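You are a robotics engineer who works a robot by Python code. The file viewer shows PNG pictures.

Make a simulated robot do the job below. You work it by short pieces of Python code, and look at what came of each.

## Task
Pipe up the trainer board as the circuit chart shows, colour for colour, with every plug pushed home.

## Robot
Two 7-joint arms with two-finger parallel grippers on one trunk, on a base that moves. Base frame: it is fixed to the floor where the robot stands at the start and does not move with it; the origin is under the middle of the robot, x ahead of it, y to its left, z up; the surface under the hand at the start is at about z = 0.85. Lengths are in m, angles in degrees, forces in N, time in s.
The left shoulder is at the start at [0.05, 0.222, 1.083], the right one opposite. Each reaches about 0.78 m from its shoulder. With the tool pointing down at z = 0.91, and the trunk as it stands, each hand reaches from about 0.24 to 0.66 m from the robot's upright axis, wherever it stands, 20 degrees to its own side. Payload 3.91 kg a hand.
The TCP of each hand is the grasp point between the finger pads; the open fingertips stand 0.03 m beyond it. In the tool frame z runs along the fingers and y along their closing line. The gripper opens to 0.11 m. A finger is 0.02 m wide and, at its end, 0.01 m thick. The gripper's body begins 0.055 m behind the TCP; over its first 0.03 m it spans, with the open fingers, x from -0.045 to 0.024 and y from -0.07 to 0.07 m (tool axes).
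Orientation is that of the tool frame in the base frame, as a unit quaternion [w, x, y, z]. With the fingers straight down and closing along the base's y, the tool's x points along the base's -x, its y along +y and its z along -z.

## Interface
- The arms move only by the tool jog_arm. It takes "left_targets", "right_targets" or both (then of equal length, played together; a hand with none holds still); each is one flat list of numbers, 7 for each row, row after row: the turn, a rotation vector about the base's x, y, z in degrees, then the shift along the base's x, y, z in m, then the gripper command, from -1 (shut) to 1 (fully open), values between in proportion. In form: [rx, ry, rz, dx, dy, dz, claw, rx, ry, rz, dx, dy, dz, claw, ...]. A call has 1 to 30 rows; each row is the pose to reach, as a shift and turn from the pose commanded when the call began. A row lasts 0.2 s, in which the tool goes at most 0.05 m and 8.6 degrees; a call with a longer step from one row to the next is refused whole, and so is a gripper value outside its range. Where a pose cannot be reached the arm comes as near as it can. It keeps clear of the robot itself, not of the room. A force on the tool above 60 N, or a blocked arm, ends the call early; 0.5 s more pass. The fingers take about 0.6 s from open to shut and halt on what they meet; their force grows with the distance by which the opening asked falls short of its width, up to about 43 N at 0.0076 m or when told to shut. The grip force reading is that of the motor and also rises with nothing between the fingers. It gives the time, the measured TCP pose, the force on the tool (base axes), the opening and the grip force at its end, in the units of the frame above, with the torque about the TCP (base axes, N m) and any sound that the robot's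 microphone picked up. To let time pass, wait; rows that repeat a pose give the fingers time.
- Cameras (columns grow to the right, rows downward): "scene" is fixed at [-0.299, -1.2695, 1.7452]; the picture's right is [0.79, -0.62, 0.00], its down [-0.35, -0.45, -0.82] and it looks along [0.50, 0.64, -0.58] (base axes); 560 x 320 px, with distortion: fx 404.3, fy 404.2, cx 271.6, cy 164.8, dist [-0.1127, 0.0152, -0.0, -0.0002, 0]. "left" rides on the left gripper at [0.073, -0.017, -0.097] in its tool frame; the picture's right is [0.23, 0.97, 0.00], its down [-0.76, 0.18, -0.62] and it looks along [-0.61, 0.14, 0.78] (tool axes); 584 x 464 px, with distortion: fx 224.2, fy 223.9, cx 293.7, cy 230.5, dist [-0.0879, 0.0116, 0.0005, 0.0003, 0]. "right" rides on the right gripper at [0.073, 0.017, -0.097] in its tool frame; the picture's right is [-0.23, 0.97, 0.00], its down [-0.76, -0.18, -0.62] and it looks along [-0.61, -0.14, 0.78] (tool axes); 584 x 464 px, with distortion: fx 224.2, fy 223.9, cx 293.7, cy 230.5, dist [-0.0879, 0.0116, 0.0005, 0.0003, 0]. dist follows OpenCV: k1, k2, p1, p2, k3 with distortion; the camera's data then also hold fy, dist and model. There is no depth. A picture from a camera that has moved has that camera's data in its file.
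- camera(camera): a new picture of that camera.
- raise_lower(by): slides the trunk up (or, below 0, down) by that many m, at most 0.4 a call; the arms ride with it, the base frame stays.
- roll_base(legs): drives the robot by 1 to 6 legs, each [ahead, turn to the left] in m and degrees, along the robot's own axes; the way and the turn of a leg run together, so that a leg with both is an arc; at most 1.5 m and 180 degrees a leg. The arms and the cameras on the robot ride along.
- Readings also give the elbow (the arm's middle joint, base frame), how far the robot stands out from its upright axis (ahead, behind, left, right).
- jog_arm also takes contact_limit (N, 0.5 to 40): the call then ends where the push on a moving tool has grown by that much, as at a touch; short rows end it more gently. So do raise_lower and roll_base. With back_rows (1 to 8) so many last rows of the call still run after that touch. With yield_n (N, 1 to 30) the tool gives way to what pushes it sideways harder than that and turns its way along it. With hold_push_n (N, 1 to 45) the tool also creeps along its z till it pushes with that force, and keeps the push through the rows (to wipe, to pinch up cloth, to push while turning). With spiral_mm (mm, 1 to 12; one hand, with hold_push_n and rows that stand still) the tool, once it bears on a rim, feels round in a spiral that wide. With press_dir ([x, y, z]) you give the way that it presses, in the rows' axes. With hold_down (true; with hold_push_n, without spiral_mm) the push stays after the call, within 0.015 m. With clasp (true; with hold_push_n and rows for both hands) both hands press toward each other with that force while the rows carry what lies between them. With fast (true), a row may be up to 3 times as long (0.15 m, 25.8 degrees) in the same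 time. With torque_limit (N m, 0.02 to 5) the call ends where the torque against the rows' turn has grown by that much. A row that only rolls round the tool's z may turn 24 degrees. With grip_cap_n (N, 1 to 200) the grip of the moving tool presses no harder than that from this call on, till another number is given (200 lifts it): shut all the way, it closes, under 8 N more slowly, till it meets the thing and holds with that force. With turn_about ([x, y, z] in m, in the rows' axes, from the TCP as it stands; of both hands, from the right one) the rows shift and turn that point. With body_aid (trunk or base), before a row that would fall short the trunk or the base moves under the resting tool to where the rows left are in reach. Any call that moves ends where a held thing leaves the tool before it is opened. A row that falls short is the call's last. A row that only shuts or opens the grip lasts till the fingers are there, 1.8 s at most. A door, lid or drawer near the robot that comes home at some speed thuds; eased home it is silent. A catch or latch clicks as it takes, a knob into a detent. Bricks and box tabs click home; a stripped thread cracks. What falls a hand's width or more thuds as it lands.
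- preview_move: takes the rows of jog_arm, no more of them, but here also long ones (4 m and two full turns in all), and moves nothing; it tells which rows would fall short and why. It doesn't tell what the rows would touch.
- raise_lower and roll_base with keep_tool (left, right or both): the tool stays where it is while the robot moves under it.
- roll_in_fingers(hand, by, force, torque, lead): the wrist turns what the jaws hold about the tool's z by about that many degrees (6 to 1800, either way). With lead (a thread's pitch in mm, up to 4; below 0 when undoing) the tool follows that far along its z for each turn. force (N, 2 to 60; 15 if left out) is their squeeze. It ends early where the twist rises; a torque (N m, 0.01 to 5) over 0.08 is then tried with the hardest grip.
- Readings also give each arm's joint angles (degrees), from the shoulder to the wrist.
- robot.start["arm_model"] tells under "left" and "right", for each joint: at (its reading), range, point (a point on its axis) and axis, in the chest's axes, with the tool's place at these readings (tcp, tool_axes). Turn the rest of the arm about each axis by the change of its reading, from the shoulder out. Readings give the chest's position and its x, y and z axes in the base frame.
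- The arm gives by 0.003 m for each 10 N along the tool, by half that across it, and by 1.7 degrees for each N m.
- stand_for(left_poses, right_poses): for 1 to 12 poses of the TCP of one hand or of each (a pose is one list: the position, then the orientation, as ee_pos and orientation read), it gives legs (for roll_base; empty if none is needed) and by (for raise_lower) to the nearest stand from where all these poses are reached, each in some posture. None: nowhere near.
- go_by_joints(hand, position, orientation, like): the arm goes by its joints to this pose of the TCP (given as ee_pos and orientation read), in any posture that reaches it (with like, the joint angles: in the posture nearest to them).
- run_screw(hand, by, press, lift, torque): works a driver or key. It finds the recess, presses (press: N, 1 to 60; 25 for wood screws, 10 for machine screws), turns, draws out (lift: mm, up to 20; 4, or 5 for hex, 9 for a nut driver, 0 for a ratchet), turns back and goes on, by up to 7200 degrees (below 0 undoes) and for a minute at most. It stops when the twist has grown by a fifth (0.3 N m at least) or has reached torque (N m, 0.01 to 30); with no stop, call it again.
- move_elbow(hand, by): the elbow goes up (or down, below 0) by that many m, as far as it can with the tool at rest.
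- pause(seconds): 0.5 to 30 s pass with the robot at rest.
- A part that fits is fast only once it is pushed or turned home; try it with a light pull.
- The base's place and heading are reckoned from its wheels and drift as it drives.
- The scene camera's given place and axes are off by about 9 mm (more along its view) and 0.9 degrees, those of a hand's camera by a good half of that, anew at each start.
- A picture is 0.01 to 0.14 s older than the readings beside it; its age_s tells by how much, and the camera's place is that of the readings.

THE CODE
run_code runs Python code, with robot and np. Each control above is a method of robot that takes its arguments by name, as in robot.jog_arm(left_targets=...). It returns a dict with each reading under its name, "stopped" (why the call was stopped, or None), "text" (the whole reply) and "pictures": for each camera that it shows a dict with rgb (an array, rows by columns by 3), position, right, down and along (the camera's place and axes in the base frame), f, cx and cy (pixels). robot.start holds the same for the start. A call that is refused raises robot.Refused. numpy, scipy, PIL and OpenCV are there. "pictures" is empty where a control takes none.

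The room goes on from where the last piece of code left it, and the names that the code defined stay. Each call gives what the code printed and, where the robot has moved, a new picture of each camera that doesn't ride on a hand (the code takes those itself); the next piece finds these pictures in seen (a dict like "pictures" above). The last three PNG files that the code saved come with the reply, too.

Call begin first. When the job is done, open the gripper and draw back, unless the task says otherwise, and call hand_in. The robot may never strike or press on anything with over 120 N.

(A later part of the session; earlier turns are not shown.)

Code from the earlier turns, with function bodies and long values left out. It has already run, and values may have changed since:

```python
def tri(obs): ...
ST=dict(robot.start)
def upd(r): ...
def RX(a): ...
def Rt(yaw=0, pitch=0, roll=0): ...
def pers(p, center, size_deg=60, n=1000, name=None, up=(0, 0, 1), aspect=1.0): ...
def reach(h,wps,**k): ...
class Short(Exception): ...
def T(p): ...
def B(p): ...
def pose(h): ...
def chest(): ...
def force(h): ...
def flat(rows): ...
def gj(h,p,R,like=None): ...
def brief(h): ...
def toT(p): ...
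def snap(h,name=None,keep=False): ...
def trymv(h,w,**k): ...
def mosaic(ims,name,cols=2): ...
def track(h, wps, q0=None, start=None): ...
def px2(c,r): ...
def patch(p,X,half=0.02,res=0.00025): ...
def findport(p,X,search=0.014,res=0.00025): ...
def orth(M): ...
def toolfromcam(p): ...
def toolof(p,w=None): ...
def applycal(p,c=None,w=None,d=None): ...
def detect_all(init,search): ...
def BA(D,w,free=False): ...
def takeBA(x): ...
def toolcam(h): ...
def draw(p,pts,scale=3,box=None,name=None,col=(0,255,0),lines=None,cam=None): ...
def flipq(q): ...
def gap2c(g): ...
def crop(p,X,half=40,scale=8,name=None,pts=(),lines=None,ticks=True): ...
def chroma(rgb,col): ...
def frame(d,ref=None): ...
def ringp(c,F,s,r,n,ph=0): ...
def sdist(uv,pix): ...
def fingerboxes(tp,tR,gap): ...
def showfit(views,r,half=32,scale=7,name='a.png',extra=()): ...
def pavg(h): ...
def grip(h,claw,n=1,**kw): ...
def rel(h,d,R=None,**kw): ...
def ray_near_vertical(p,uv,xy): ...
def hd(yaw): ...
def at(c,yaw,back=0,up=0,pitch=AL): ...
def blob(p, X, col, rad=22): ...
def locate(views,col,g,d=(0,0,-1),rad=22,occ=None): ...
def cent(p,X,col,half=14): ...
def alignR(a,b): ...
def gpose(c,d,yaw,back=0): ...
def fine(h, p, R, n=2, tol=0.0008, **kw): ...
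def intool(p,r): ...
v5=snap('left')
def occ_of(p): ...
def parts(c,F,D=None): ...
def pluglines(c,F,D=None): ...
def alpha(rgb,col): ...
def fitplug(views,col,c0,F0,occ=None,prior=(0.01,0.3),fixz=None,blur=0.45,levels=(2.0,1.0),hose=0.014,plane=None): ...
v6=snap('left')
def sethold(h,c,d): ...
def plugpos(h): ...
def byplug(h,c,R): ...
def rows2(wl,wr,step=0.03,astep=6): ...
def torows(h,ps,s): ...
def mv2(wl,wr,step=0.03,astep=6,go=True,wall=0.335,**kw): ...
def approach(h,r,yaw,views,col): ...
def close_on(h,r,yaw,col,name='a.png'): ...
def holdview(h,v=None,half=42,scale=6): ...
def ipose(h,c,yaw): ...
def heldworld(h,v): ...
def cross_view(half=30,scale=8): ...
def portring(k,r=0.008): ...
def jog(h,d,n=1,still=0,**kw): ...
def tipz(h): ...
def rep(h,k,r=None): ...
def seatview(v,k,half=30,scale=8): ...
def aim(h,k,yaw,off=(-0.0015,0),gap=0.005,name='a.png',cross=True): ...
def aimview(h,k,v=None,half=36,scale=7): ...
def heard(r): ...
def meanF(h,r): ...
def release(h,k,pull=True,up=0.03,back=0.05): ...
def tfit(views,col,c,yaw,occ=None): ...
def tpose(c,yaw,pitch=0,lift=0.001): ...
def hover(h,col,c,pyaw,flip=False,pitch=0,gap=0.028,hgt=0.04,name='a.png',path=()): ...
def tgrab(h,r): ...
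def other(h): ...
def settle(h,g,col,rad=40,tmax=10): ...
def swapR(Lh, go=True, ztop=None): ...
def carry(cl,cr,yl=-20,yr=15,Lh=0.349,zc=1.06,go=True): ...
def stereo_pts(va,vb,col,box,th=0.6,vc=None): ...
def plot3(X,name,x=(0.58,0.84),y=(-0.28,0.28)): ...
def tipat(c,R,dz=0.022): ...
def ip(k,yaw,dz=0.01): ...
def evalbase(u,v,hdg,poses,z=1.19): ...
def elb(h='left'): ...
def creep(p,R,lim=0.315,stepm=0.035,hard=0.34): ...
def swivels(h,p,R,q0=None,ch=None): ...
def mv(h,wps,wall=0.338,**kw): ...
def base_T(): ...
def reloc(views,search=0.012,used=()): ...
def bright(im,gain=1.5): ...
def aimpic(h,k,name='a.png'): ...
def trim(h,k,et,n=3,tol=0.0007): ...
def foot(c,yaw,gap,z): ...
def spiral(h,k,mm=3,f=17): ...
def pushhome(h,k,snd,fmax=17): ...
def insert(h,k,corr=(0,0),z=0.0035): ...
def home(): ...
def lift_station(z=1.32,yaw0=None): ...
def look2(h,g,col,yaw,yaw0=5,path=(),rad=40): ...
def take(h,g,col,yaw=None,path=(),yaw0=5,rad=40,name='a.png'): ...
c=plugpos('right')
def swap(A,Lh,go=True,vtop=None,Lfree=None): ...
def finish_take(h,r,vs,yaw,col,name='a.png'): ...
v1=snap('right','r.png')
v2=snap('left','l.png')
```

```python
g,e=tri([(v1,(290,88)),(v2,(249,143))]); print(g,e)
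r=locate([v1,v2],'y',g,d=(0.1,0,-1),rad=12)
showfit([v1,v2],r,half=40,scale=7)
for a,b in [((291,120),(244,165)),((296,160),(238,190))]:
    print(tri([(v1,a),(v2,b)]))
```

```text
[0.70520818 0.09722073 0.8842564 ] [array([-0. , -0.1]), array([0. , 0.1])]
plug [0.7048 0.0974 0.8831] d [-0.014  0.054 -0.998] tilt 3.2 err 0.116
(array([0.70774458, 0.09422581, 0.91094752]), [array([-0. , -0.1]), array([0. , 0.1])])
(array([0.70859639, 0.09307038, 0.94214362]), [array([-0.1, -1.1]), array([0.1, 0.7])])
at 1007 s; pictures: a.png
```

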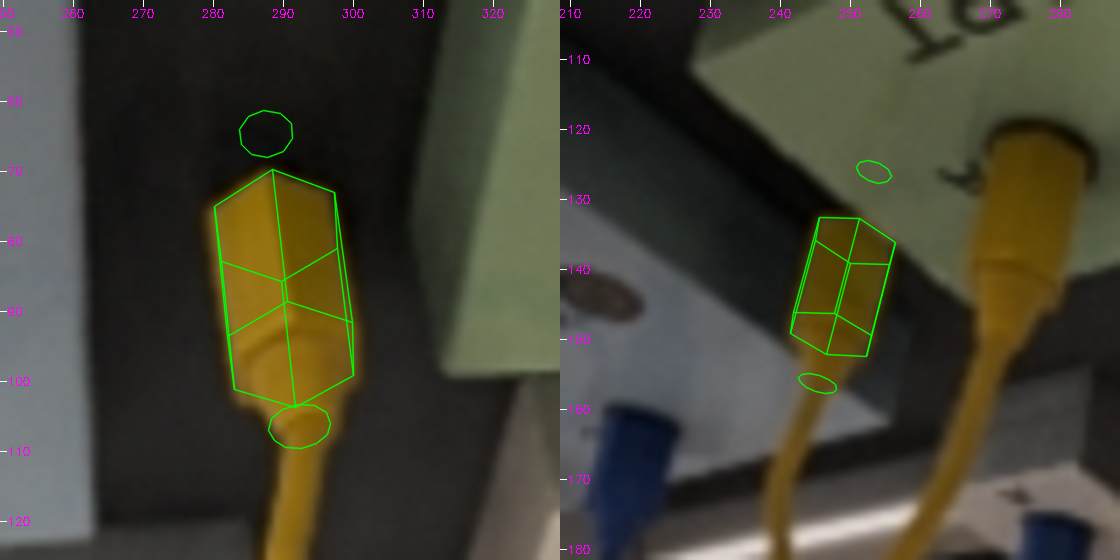

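```python
R1=Rt(15,45); R2=Rt(15,50)
w=[tipat([0.7085,0.0925,0.965],R1,0.016),tipat([0.709,0.0935,0.94],R2,0.014),tipat([0.708,0.0945,0.9165],R2,0.013)]
print(reach('right',w)[0])
jog('right',[0,0,-0.002],1)
grip('right',gap2c(0.014),1,grip_cap_n=200)
mv('right',w,step=0.012,astep=4)
upd(robot.pause(seconds=0.5))
v1=snap('right','r.png'); v2=snap('left','l.png')
```

```text
True
right p [0.6833 0.086  0.9916] z [ 0.62  0.17 -0.77] y [-0.26  0.96  0.  ] F [-0.4  0.2 -0.4] gap 0.0137 gf 0.1 J [90, 5, -103, 76, 52, -72, 88] elb [ 0.55 -0.23  1.2 ] stop None
right p [0.6962 0.0898 0.9253] z [ 0.74  0.2  -0.64] y [-0.26  0.97 -0.  ] F [-1.  -0.5  0.5] gap 0.0137 gf 0.1 J [83, 2, -111, 71, 36, -66, 100] elb [ 0.55 -0.21  1.15] stop None
at 1011 s; pictures: scene, r.png, l.png
```

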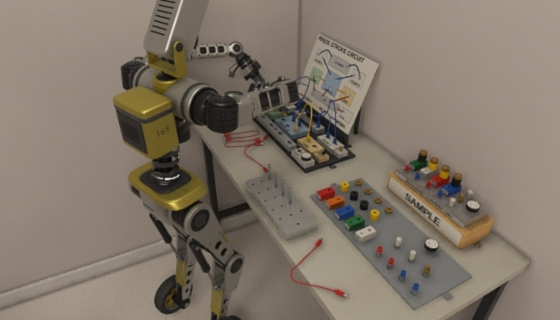

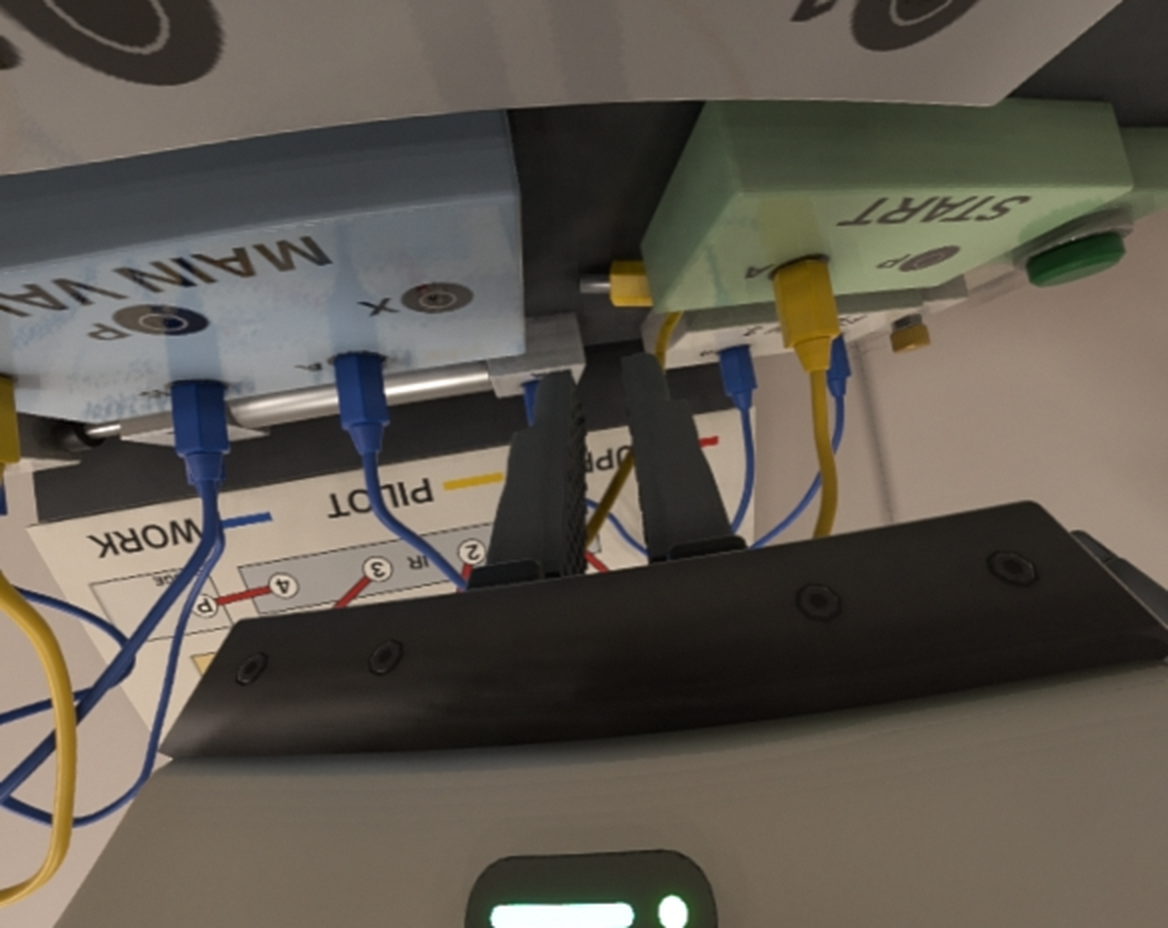

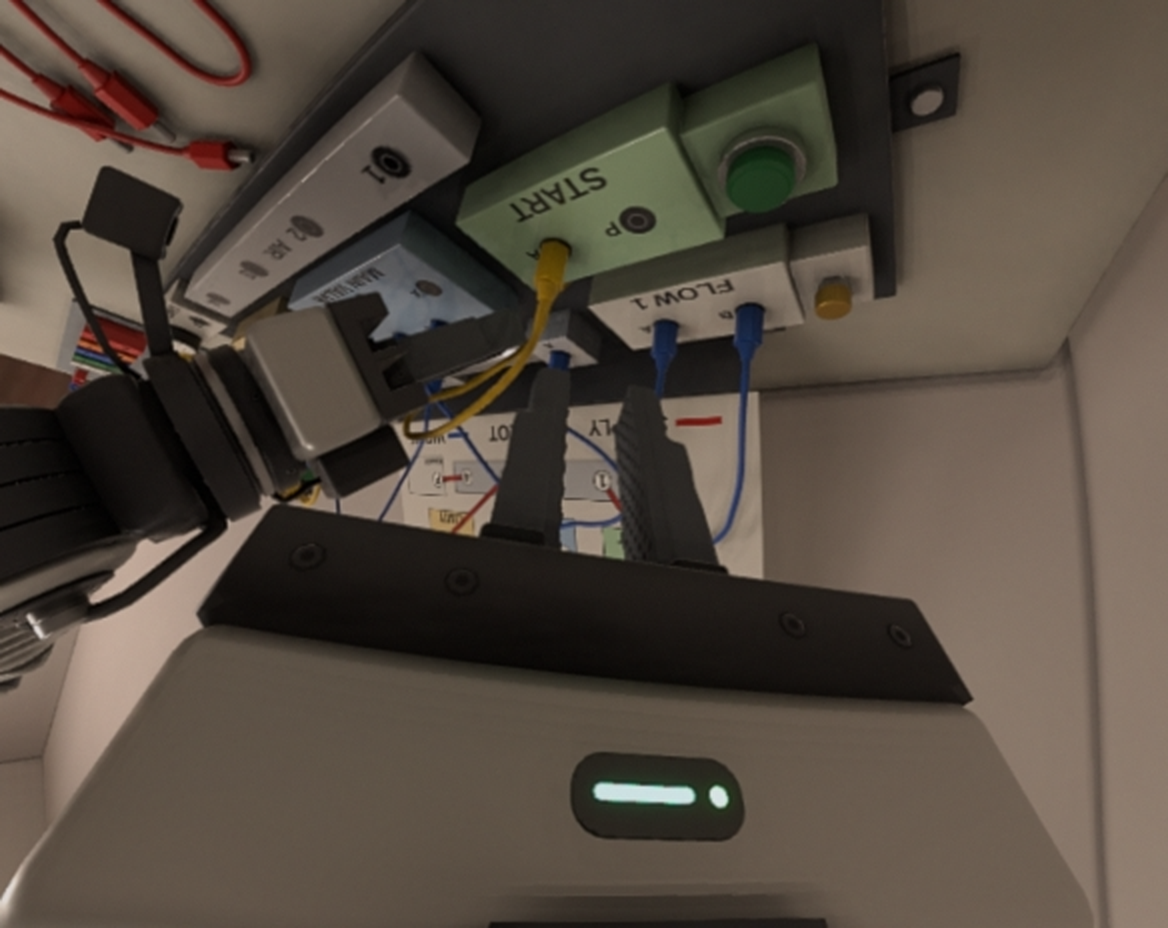

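```python
mv('right',[([0.672,0.083,0.935],Rt(15,47)),([0.655,0.075,0.96],Rt(15,40))],step=0.01,astep=4,contact_limit=3)
upd(robot.pause(seconds=0.7))
v1=snap('right','r.png'); v2=snap('left','l.png')
```

```text
right p [0.6563 0.0754 0.9604] z [ 0.62  0.17 -0.77] y [-0.26  0.97  0.  ] F [0.2 0.2 0. ] gap 0.0137 gf 0.1 J [87, 6, -105, 81, 48, -73, 95] elb [ 0.55 -0.23  1.19] stop None
at 1014 s; pictures: scene, r.png, l.png
```

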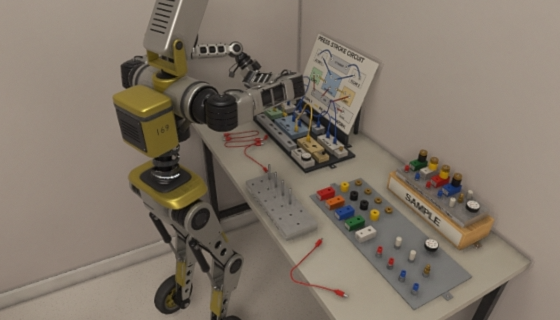

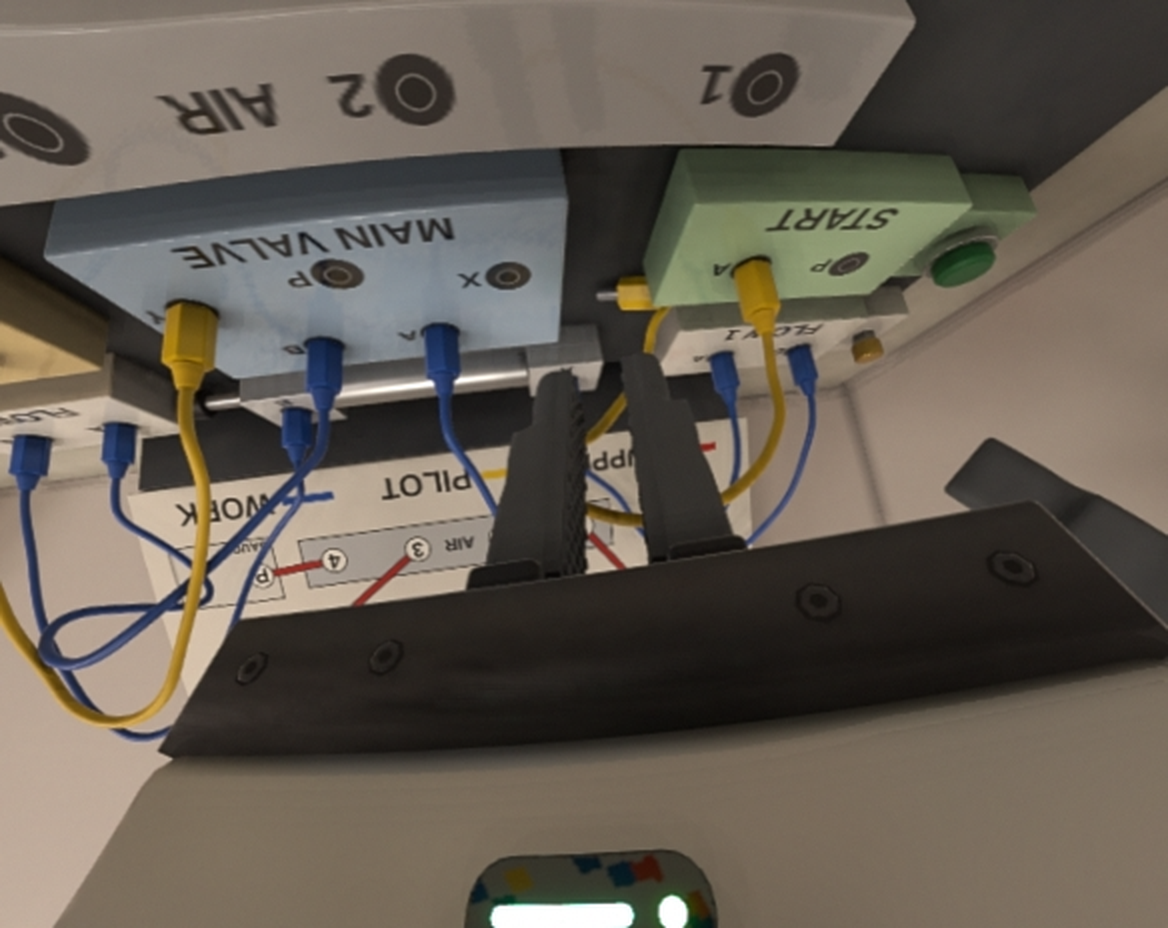

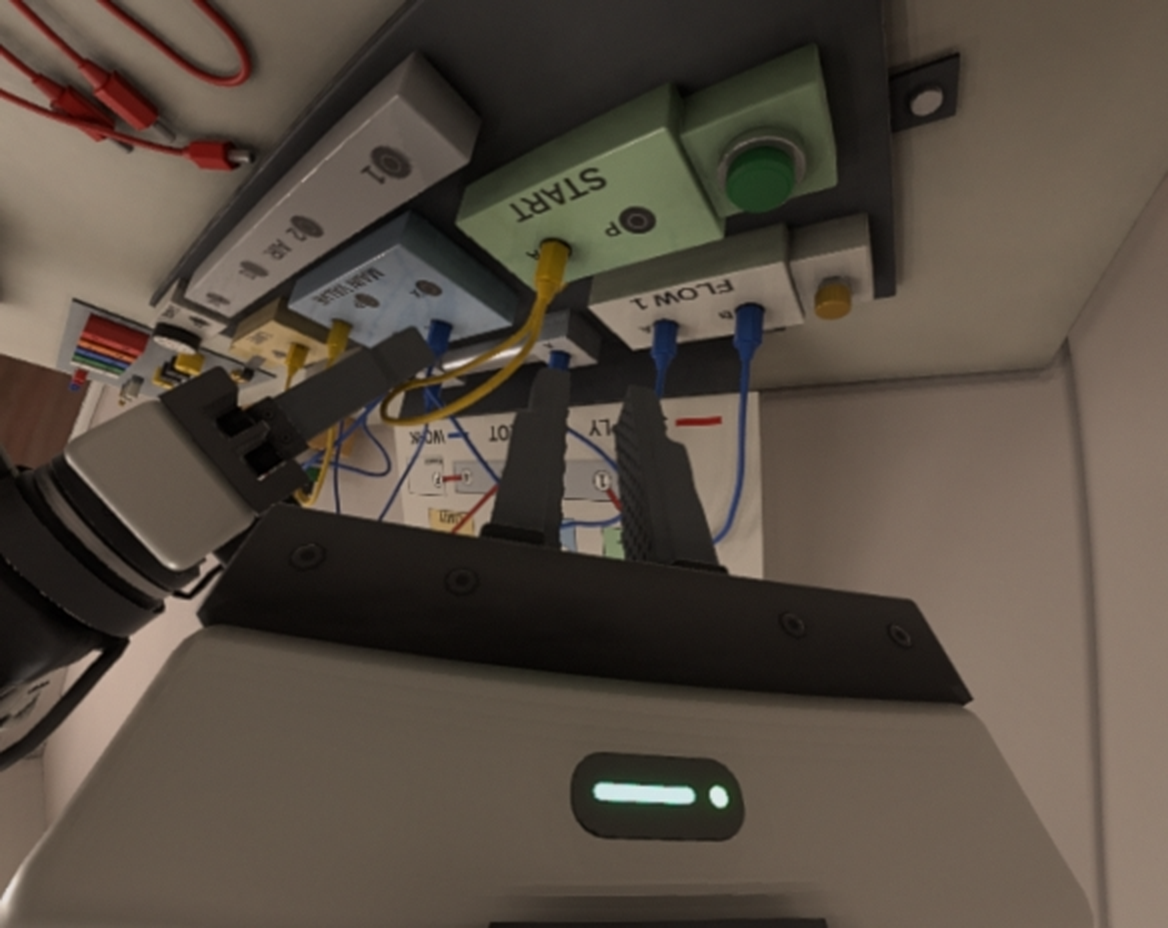

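```python
mv('right',[([0.645,0.06,1.0],Rt(15,40)),([0.66,0.05,1.04],Rt(20,35))],step=0.015,astep=4,contact_limit=3)
upd(robot.pause(seconds=0.6))
v3=snap('right','r.png'); v4=snap('left')
X=stereo_pts(v3,v4,'y',[(0.64,0.80),(0.0,0.18),(0.87,1.04)],th=0.5)
print(len(X))
plot3(X,'a.png',x=(0.6,0.82),y=(-0.05,0.25))
for z in np.arange(0.88,1.03,0.01):
    s=X[(abs(X[:,2]-z)<0.003)]
    if len(s):
        from scipy.cluster.hierarchy import fclusterdata
        lab=fclusterdata(s,0.005,'distance') if len(s)>1 else np.array([1])
        print('%.2f'%z,[(np.round(s[lab==l].mean(0)[:2],3).tolist(),int((lab==l).sum())) for l in set(lab)])
```

```text
right p [0.6605 0.0478 1.0393] z [ 0.54  0.2  -0.82] y [-0.34  0.94  0.  ] F [ 0.4 -0.7 -0.4] gap 0.0137 gf 0.1 J [94, 15, -99, 89, 59, -76, 82] elb [ 0.56 -0.28  1.23] stop None
1740
0.88 [([0.696, 0.15], 18), ([0.725, 0.116], 104)]
0.89 [([0.692, 0.151], 124), ([0.721, 0.118], 42), ([0.746, 0.092], 14)]
0.90 [([0.692, 0.15], 134), ([0.722, 0.113], 26), ([0.734, 0.088], 5), ([0.743, 0.093], 24)]
0.91 [([0.691, 0.15], 61), ([0.718, 0.109], 5), ([0.728, 0.107], 8), ([0.739, 0.091], 12), ([0.727, 0.088], 3)]
0.92 [([0.691, 0.148], 14), ([0.731, 0.094], 28)]
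0.93 [([0.69, 0.147], 16), ([0.722, 0.098], 41)]
0.94 [([0.69, 0.147], 3), ([0.684, 0.142], 1), ([0.713, 0.102], 39), ([0.697, 0.08], 3), ([0.702, 0.072], 1)]
0.95 [([0.686, 0.143], 5), ([0.703, 0.105], 38), ([0.684, 0.07], 7)]
0.96 [([0.675, 0.068], 2), ([0.693, 0.106], 32), ([0.683, 0.135], 10)]
0.97 [([0.681, 0.113], 63), ([0.656, 0.115], 2), ([0.652, 0.112], 1), ([0.672, 0.066], 1)]
0.98 [([0.654, 0.057], 2), ([0.65, 0.11], 2), ([0.669, 0.107], 29)]
0.99 [([0.652, 0.066], 9)]
1.00 [([0.64, 0.052], 1)]
1.02 [([0.658, 0.025], 4)]
at 1019 s; pictures: scene, r.png, a.png
```

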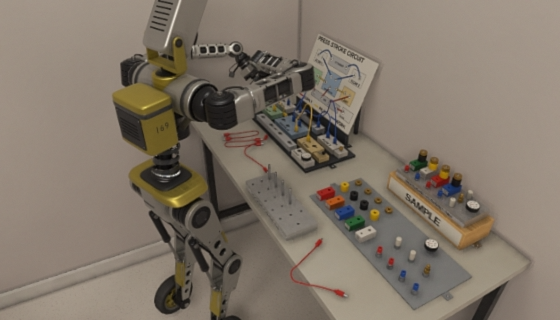

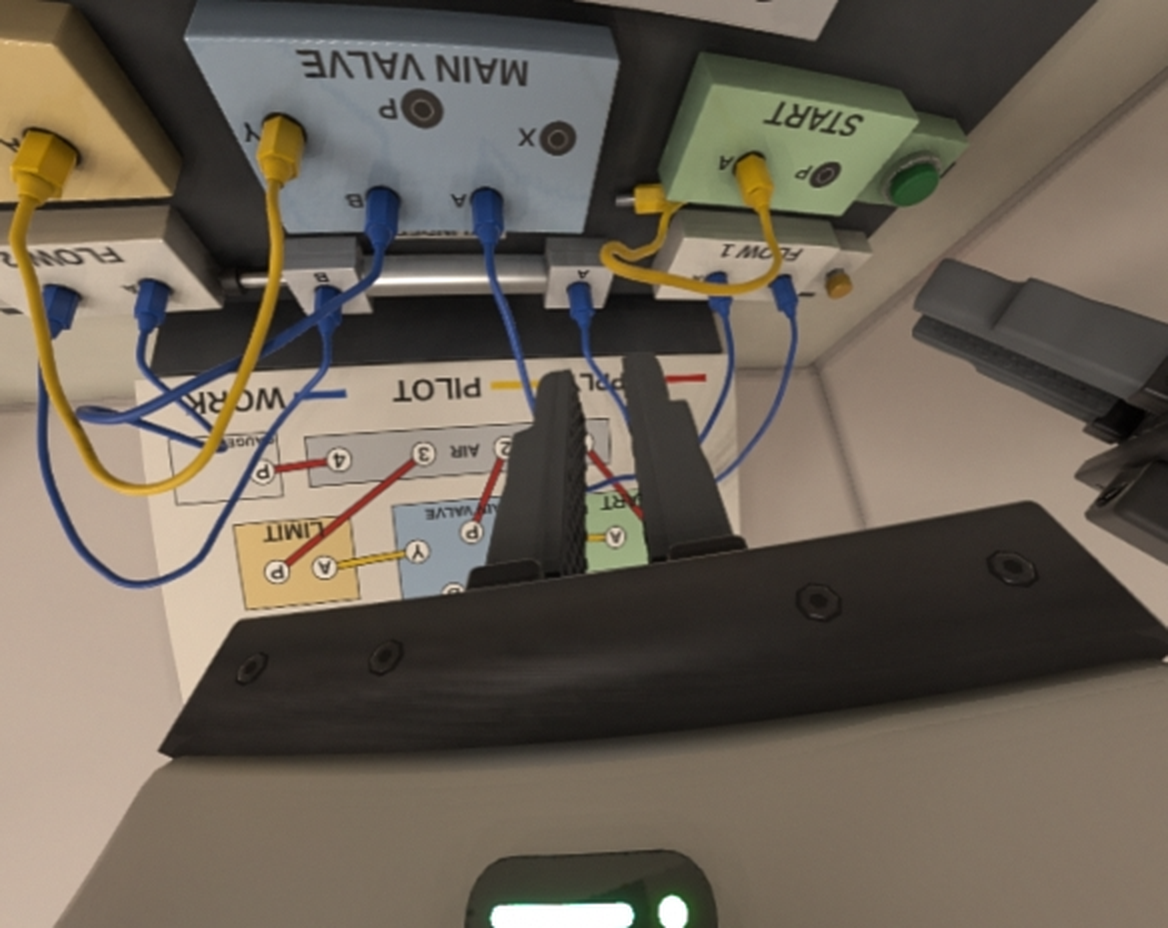

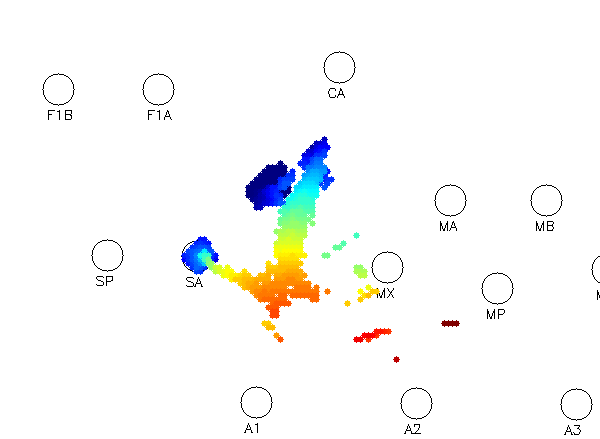

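```python
mv('left',[([0.68,0.225,1.04],Rt(-52,38)),([0.725,0.225,1.06],Rt(-68,33))],step=0.015,astep=4,contact_limit=4)
upd(robot.pause(seconds=0.5)); v5=snap('left')
mv('right',[([0.66,0.0,1.04],Rt(35,35))],step=0.015,astep=4,contact_limit=3)
upd(robot.pause(seconds=0.5)); v6=snap('right'); v5=snap('left')
X=stereo_pts(v3,v5,'y',[(0.64,0.80),(0.03,0.18),(0.86,1.04)],th=0.45,vc=v6)
for z in np.arange(0.87,1.03,0.008):
    s=X[(abs(X[:,2]-z)<0.002)]
    if len(s):
        lab=fclusterdata(s,0.005,'distance') if len(s)>1 else np.array([1])
        print('%.3f'%z,[(np.round(s[lab==l].mean(0)[:2],4).tolist(),int((lab==l).sum())) for l in set(lab)])
c=[0.71,0.11,0.93]
mosaic([crop(v5,c,70,4),crop(v6,c,70,4),crop(v3,c,70,4)],'a.png',3)
```

```text
Traceback (most recent call last):
  File "code158", line 1, in <module>
    mv('left',[([0.68,0.225,1.04],Rt(-52,38)),([0.725,0.225,1.06],Rt(-68,33))],step=0.015,astep=4,contact_limit=4)
    ~~^^^^^^^^^^^^^^^^^^^^^^^^^^^^^^^^^^^^^^^^^^^^^^^^^^^^^^^^^^^^^^^^^^^^^^^^^^^^^^^^^^^^^^^^^^^^^^^^^^^^^^^^^^^^
  File "code74", line 4, in mv
    def mv(h,wps,wall=0.338,**kw): return _mvg(h,wps,wall=wall,**kw)
                                          ~~~~^^^^^^^^^^^^^^^^^^^^^^
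  File "code14", line 21, in mv
    if not ok: raise Short(t)
               ^^^^^^^^^^^^^^
Short: left hand would fall short: row 4, 5 (row 4: the arm is stretched; short by 0.009 m and 3.0 degrees; no clear posture reaches the last pose from here; it does with the base 0.1 m ahead and 0.0 to the left; it does with the tool turned by [5.0, -25.0, 16.0] degrees about the base axes; with body_aid the robot looks for a place from which the rows are in reach)
at 1019 s; pictures: scene
```

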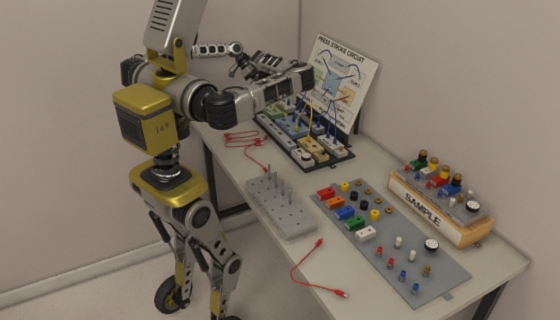

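```python
mv('right',[([0.66,0.0,1.04],Rt(35,35))],step=0.015,astep=4,contact_limit=3)
mv('left',[([0.675,0.20,1.03],Rt(-48,36)),([0.69,0.17,1.045],Rt(-55,30))],step=0.015,astep=4,contact_limit=4)
upd(robot.pause(seconds=0.5)); v6=snap('right'); v5=snap('left')
X=stereo_pts(v3,v5,'y',[(0.64,0.80),(0.03,0.18),(0.86,1.04)],th=0.45,vc=v6)
for z in np.arange(0.87,1.03,0.008):
    s=X[(abs(X[:,2]-z)<0.002)]
    if len(s):
        lab=fclusterdata(s,0.005,'distance') if len(s)>1 else np.array([1])
        print('%.3f'%z,[(np.round(s[lab==l].mean(0)[:2],4).tolist(),int((lab==l).sum())) for l in set(lab)])
c=[0.71,0.11,0.93]
mosaic([crop(v5,c,70,4),crop(v6,c,70,4),crop(v3,c,70,4)],'a.png',3)
```

```text
right p [0.6585 0.0012 1.0404] z [ 0.47  0.33 -0.82] y [-0.57  0.82 -0.  ] F [-0.6  0.3  0.5] gap 0.0137 gf 0.1 J [94, 28, -98, 102, 60, -68, 68] elb [ 0.57 -0.35  1.23] stop None
left p [0.6899 0.1702 1.0456] z [ 0.29 -0.41 -0.86] y [0.82 0.58 0.01] F [-0.1  0.4 -0.7] gap 0.0187 gf 0.1 J [89, 19, -88, 47, 111, -71, -52] elb [0.34 0.26 1.21] stop None
0.870 [([0.7287, 0.114], 52)]
0.878 [([0.7254, 0.1149], 59)]
0.886 [([0.6922, 0.151], 32), ([0.7209, 0.1133], 38)]
0.894 [([0.6913, 0.1501], 44), ([0.7171, 0.1114], 19)]
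0.902 [([0.6916, 0.1504], 41), ([0.7185, 0.1113], 8)]
0.910 [([0.6914, 0.1504], 23), ([0.7187, 0.1087], 3)]
0.918 [([0.692, 0.15], 5), ([0.714, 0.104], 1)]
0.926 [([0.708, 0.098], 3), ([0.6933, 0.1503], 6)]
0.934 [([0.7017, 0.0923], 6), ([0.6928, 0.15], 5)]
0.942 [([0.695, 0.086], 4), ([0.69, 0.1475], 4)]
0.950 [([0.6869, 0.0769], 7), ([0.686, 0.142], 1)]
0.958 [([0.6787, 0.07], 6), ([0.69, 0.138], 1)]
0.966 [([0.6824, 0.1274], 10), ([0.6773, 0.0755], 12)]
0.974 [([0.6738, 0.0972], 26)]
0.982 [([0.667, 0.0992], 21)]
0.990 [([0.654, 0.069], 4)]
0.998 [([0.6453, 0.0747], 3), ([0.65, 0.083], 2)]
at 1025 s; pictures: scene, a.png
```

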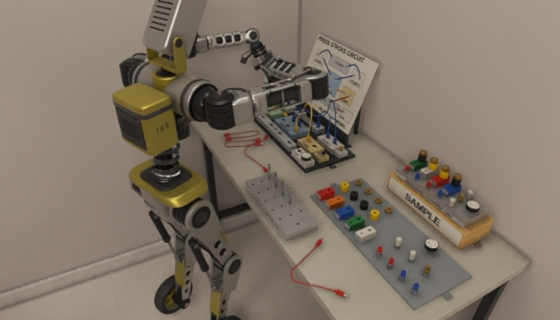

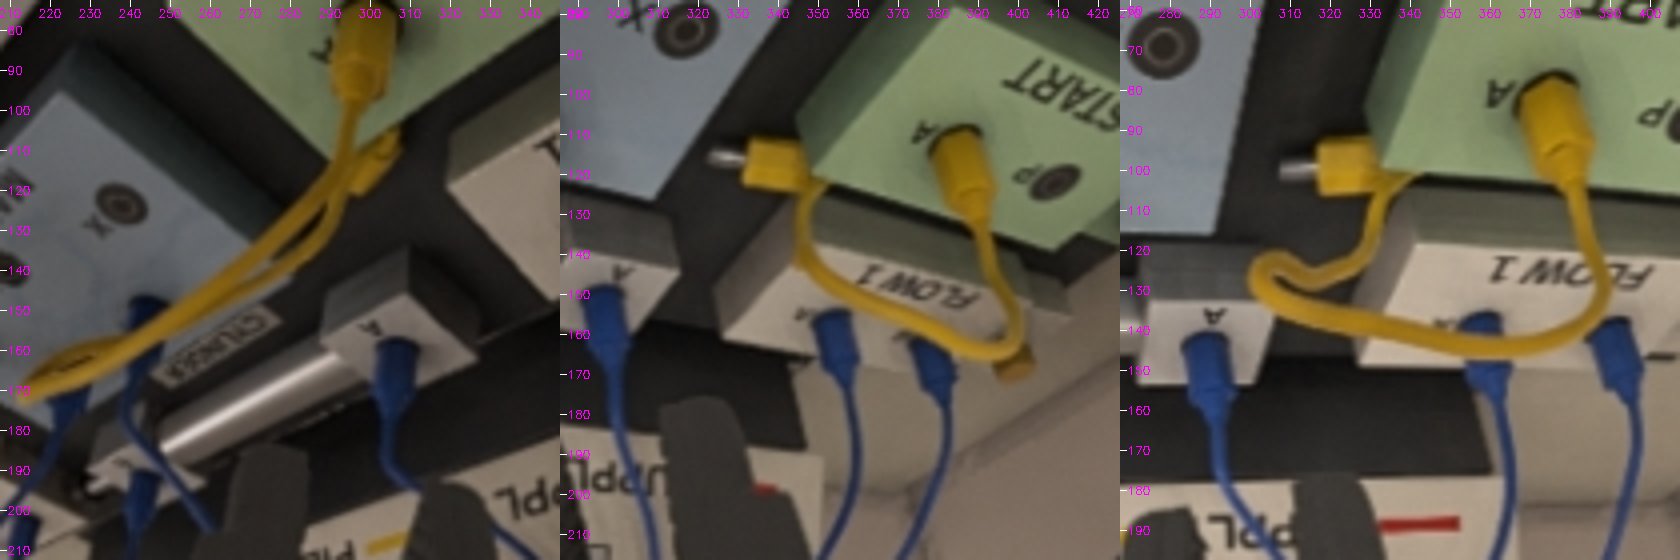

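```python
Rl=Rt(3,52); cP=np.array([0.718,0.1105,0.9045])
pl,_=tipat(cP,Rl,0.019)
w=[([0.64,0.16,1.06],Rt(-30,35)),([0.60,0.12,1.02],Rt(-5,45)),(pl-0.075*hd(3)+[0,0,0.03],Rl),(pl-0.06*hd(3)+[0,0,0.006],Rl)]
print(reach('left',w+[(pl,Rl)]))
mv('right',[([0.66,-0.05,1.05],Rt(50,35))],step=0.015,astep=4,contact_limit=3)
mv('left',w,claw=gap2c(0.026),step=0.015,astep=4,contact_limit=3)
upd(robot.pause(seconds=0.5)); v6=snap('right','r.png'); v5=snap('left','l.png')
```

```text
(True, 'every row is in reach')
right p [ 0.6595 -0.0498  1.0497] z [ 0.37  0.44 -0.82] y [-0.77  0.64  0.  ] F [-1.1 -0.2 -0.4] gap 0.0137 gf 0.0 J [95, 42, -98, 109, 68, -58, 46] elb [ 0.56 -0.42  1.23] stop None
left p [0.6419 0.1064 0.9216] z [ 0.78  0.03 -0.62] y [-0.05  1.   -0.  ] F [ 0.4 -0.6  0.2] gap 0.0254 gf 0.2 J [74, 29, -103, 96, 18, -49, 82] elb [0.3  0.3  1.14] stop None
at 1038 s; pictures: scene, r.png, l.png
```

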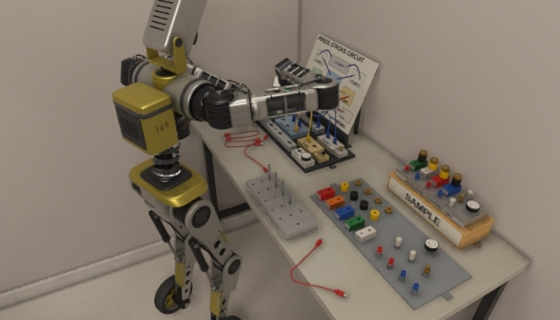

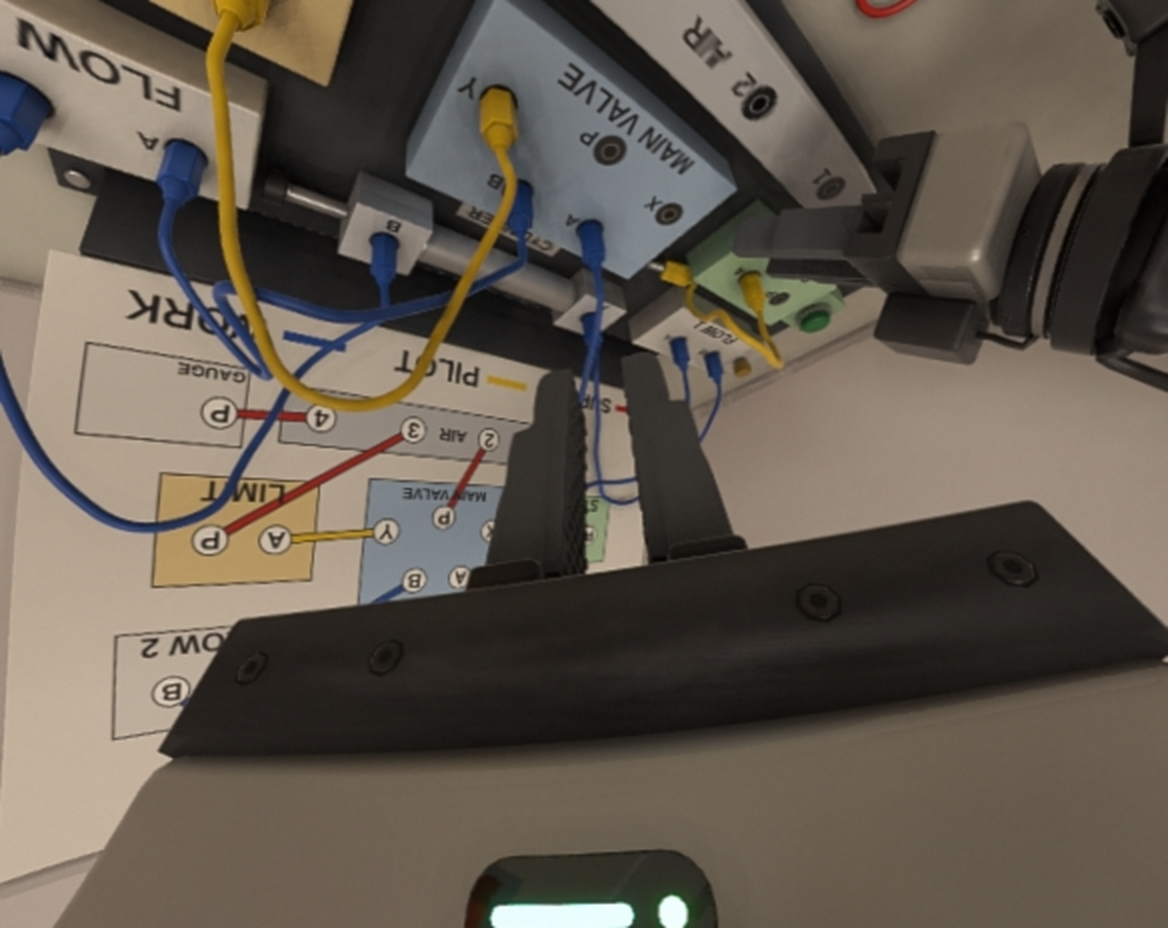

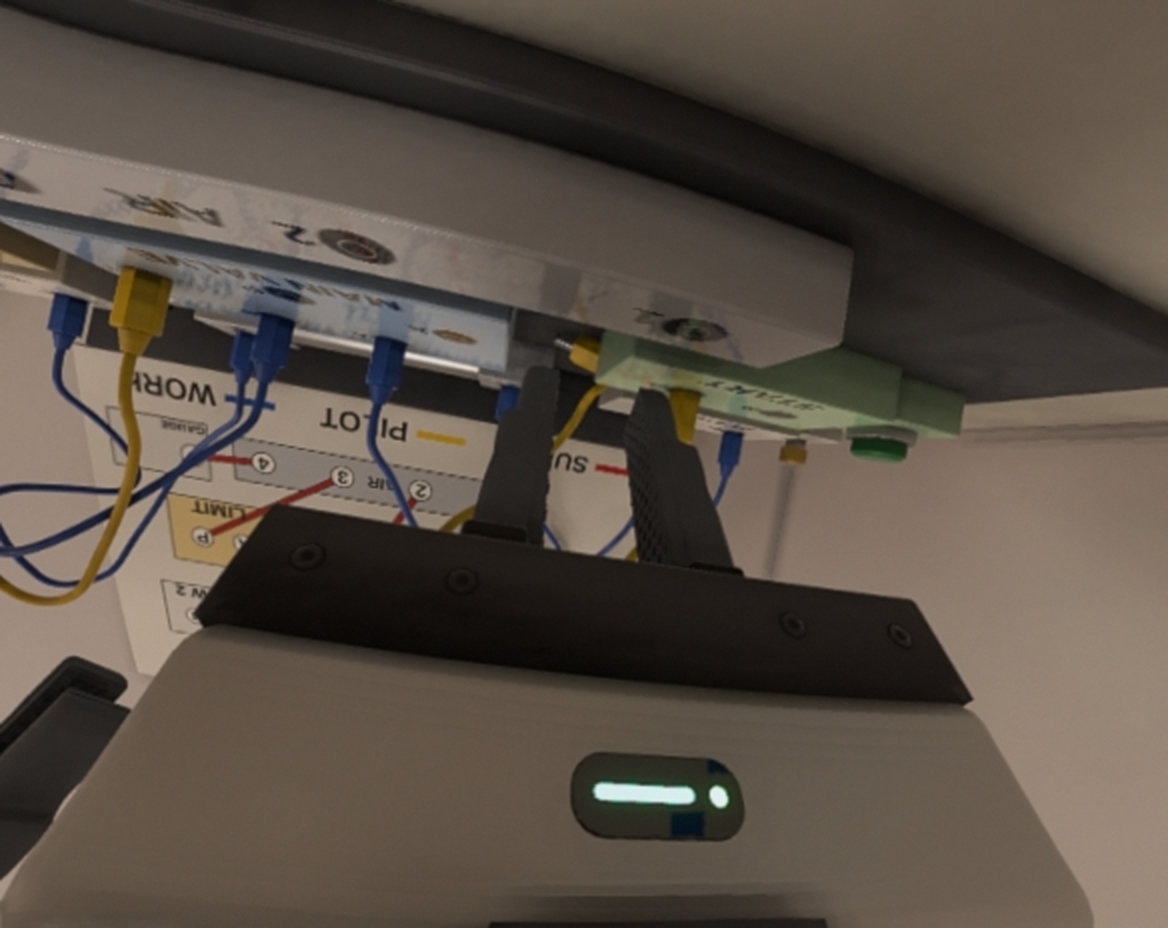

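```python
X=stereo_pts(v6,v5,'y',[(0.68,0.76),(0.08,0.135),(0.88,0.95)],th=0.4,vc=v3)
for z in np.arange(0.882,0.95,0.004):
    s=X[(abs(X[:,2]-z)<0.0011)]
    if len(s):
        lab=fclusterdata(s,0.004,'distance') if len(s)>1 else np.array([1])
        print('%.3f'%z,[(np.round(s[lab==l].mean(0)[:2],4).tolist(),int((lab==l).sum())) for l in set(lab)])
mosaic([crop(v5,cP,36,7,pts=[cP]),crop(v6,cP,36,7,pts=[cP]),crop(v3,cP,36,7,pts=[cP])],'a.png',3)
```

```text
0.886 [([0.7212, 0.1194], 10)]
0.890 [([0.7195, 0.1162], 11)]
0.894 [([0.7184, 0.114], 10)]
0.898 [([0.7192, 0.1128], 5)]
0.902 [([0.7196, 0.1112], 5)]
0.906 [([0.719, 0.11], 4)]
0.910 [([0.718, 0.108], 1)]
0.914 [([0.716, 0.106], 1)]
at 1038 s; pictures: a.png
```

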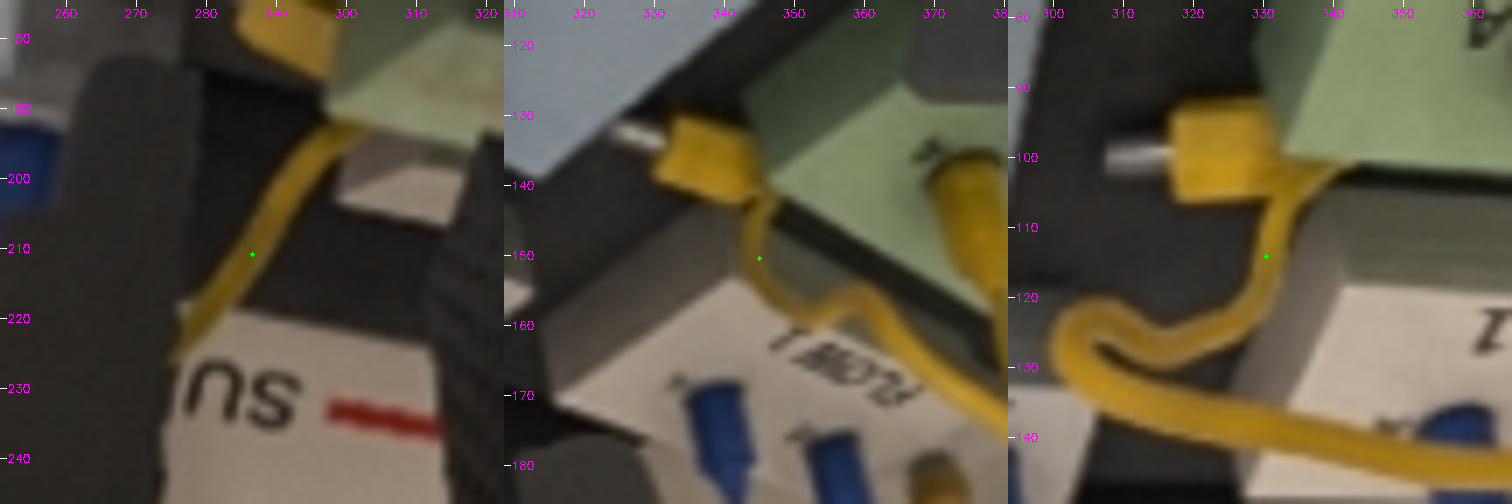

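```python
cP=np.array([0.7195,0.1085,0.9035]); pl,_=tipat(cP,Rl,0.018)
mv('left',[(pl-0.025*hd(3)+[0,0,0.002],Rl),(pl+[0,0,0.001],Rl)],step=0.008,contact_limit=3)
upd(robot.pause(seconds=0.5)); v6=snap('right'); v5=snap('left')
print(pl)
mosaic([crop(v5,cP,60,5,pts=[cP]),crop(v6,cP,43,7,pts=[cP])],'a.png',2)
```

```text
left p [0.7066 0.1083 0.9164] z [ 0.79  0.05 -0.62] y [-0.06  1.    0.  ] F [-0.1 -0.7 -0.4] gap 0.0254 gf 0.0 J [75, 19, -103, 77, 25, -41, 76] elb [0.34 0.26 1.14] stop None
[0.70533525 0.10775766 0.91458191]
at 1041 s; pictures: scene, a.png
```

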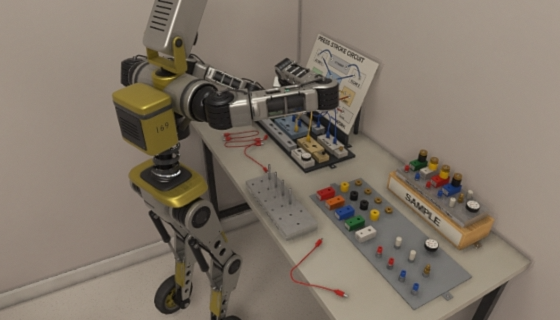

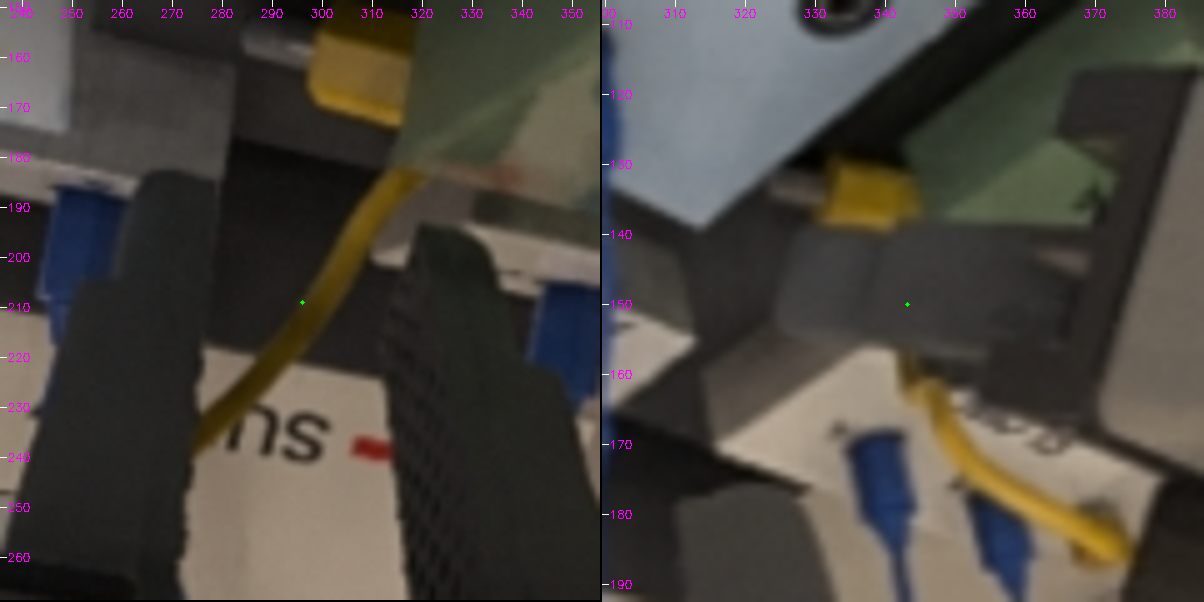

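```python
grip('left',-1,6,grip_cap_n=20)
if ST['left_finger_gap']>0.002:
    mv('left',(pl+[0.002,-0.004,0.03],Rl),step=0.005,contact_limit=3)
upd(robot.pause(seconds=0.5)); v6=snap('right'); v5=snap('left')
mosaic([crop(v5,cP,100,3.2),crop(v6,cP,64,5)],'a.png',2)
```

```text
left p [0.7068 0.1081 0.9165] z [ 0.79  0.05 -0.61] y [-0.05  1.    0.  ] F [-0.5  1.1  0.8] gap 0.0035 gf 23.0 J [75, 19, -103, 77, 25, -41, 76] elb [0.34 0.26 1.14] stop None
left p [0.707  0.1045 0.9447] z [ 0.79  0.05 -0.62] y [-0.06  1.    0.01] F [ 0.1  0.2 -0.7] gap 0.0035 gf 23.3 J [78, 20, -102, 80, 29, -44, 74] elb [0.34 0.26 1.15] stop None
at 1046 s; pictures: scene, a.png
```

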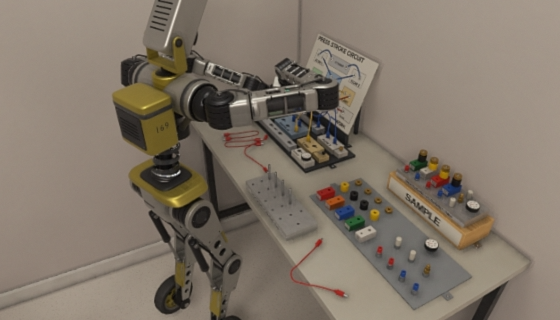

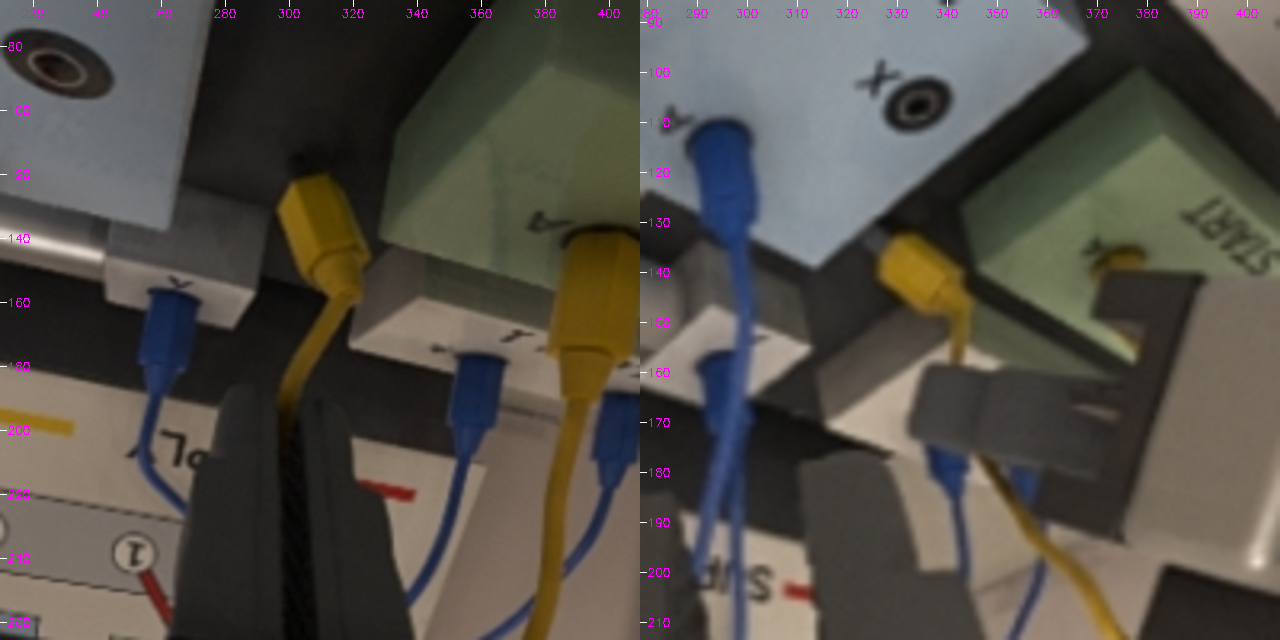

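```python
mv('left',(pl+[0.0,-0.008,0.062],Rl),step=0.006,contact_limit=3)
upd(robot.pause(seconds=1.0)); v6=snap('right'); v5=snap('left')
r=locate([v5,v6],'y',np.array([0.724,0.103,0.912]),d=(0.1,-0.1,-1),rad=16)
showfit([v5,v6],r,half=50,scale=6)
```

```text
left p [0.7058 0.0997 0.9756] z [ 0.78  0.04 -0.62] y [-0.06  1.   -0.  ] F [-0.3  0.4  0.3] gap 0.0035 gf 22.5 J [82, 21, -102, 84, 33, -46, 73] elb [0.34 0.27 1.17] stop None
plug [0.7179 0.1074 0.9097] d [ 0.048  0.105 -0.993] tilt 6.6 err 0.159
at 1049 s; pictures: scene, a.png
```

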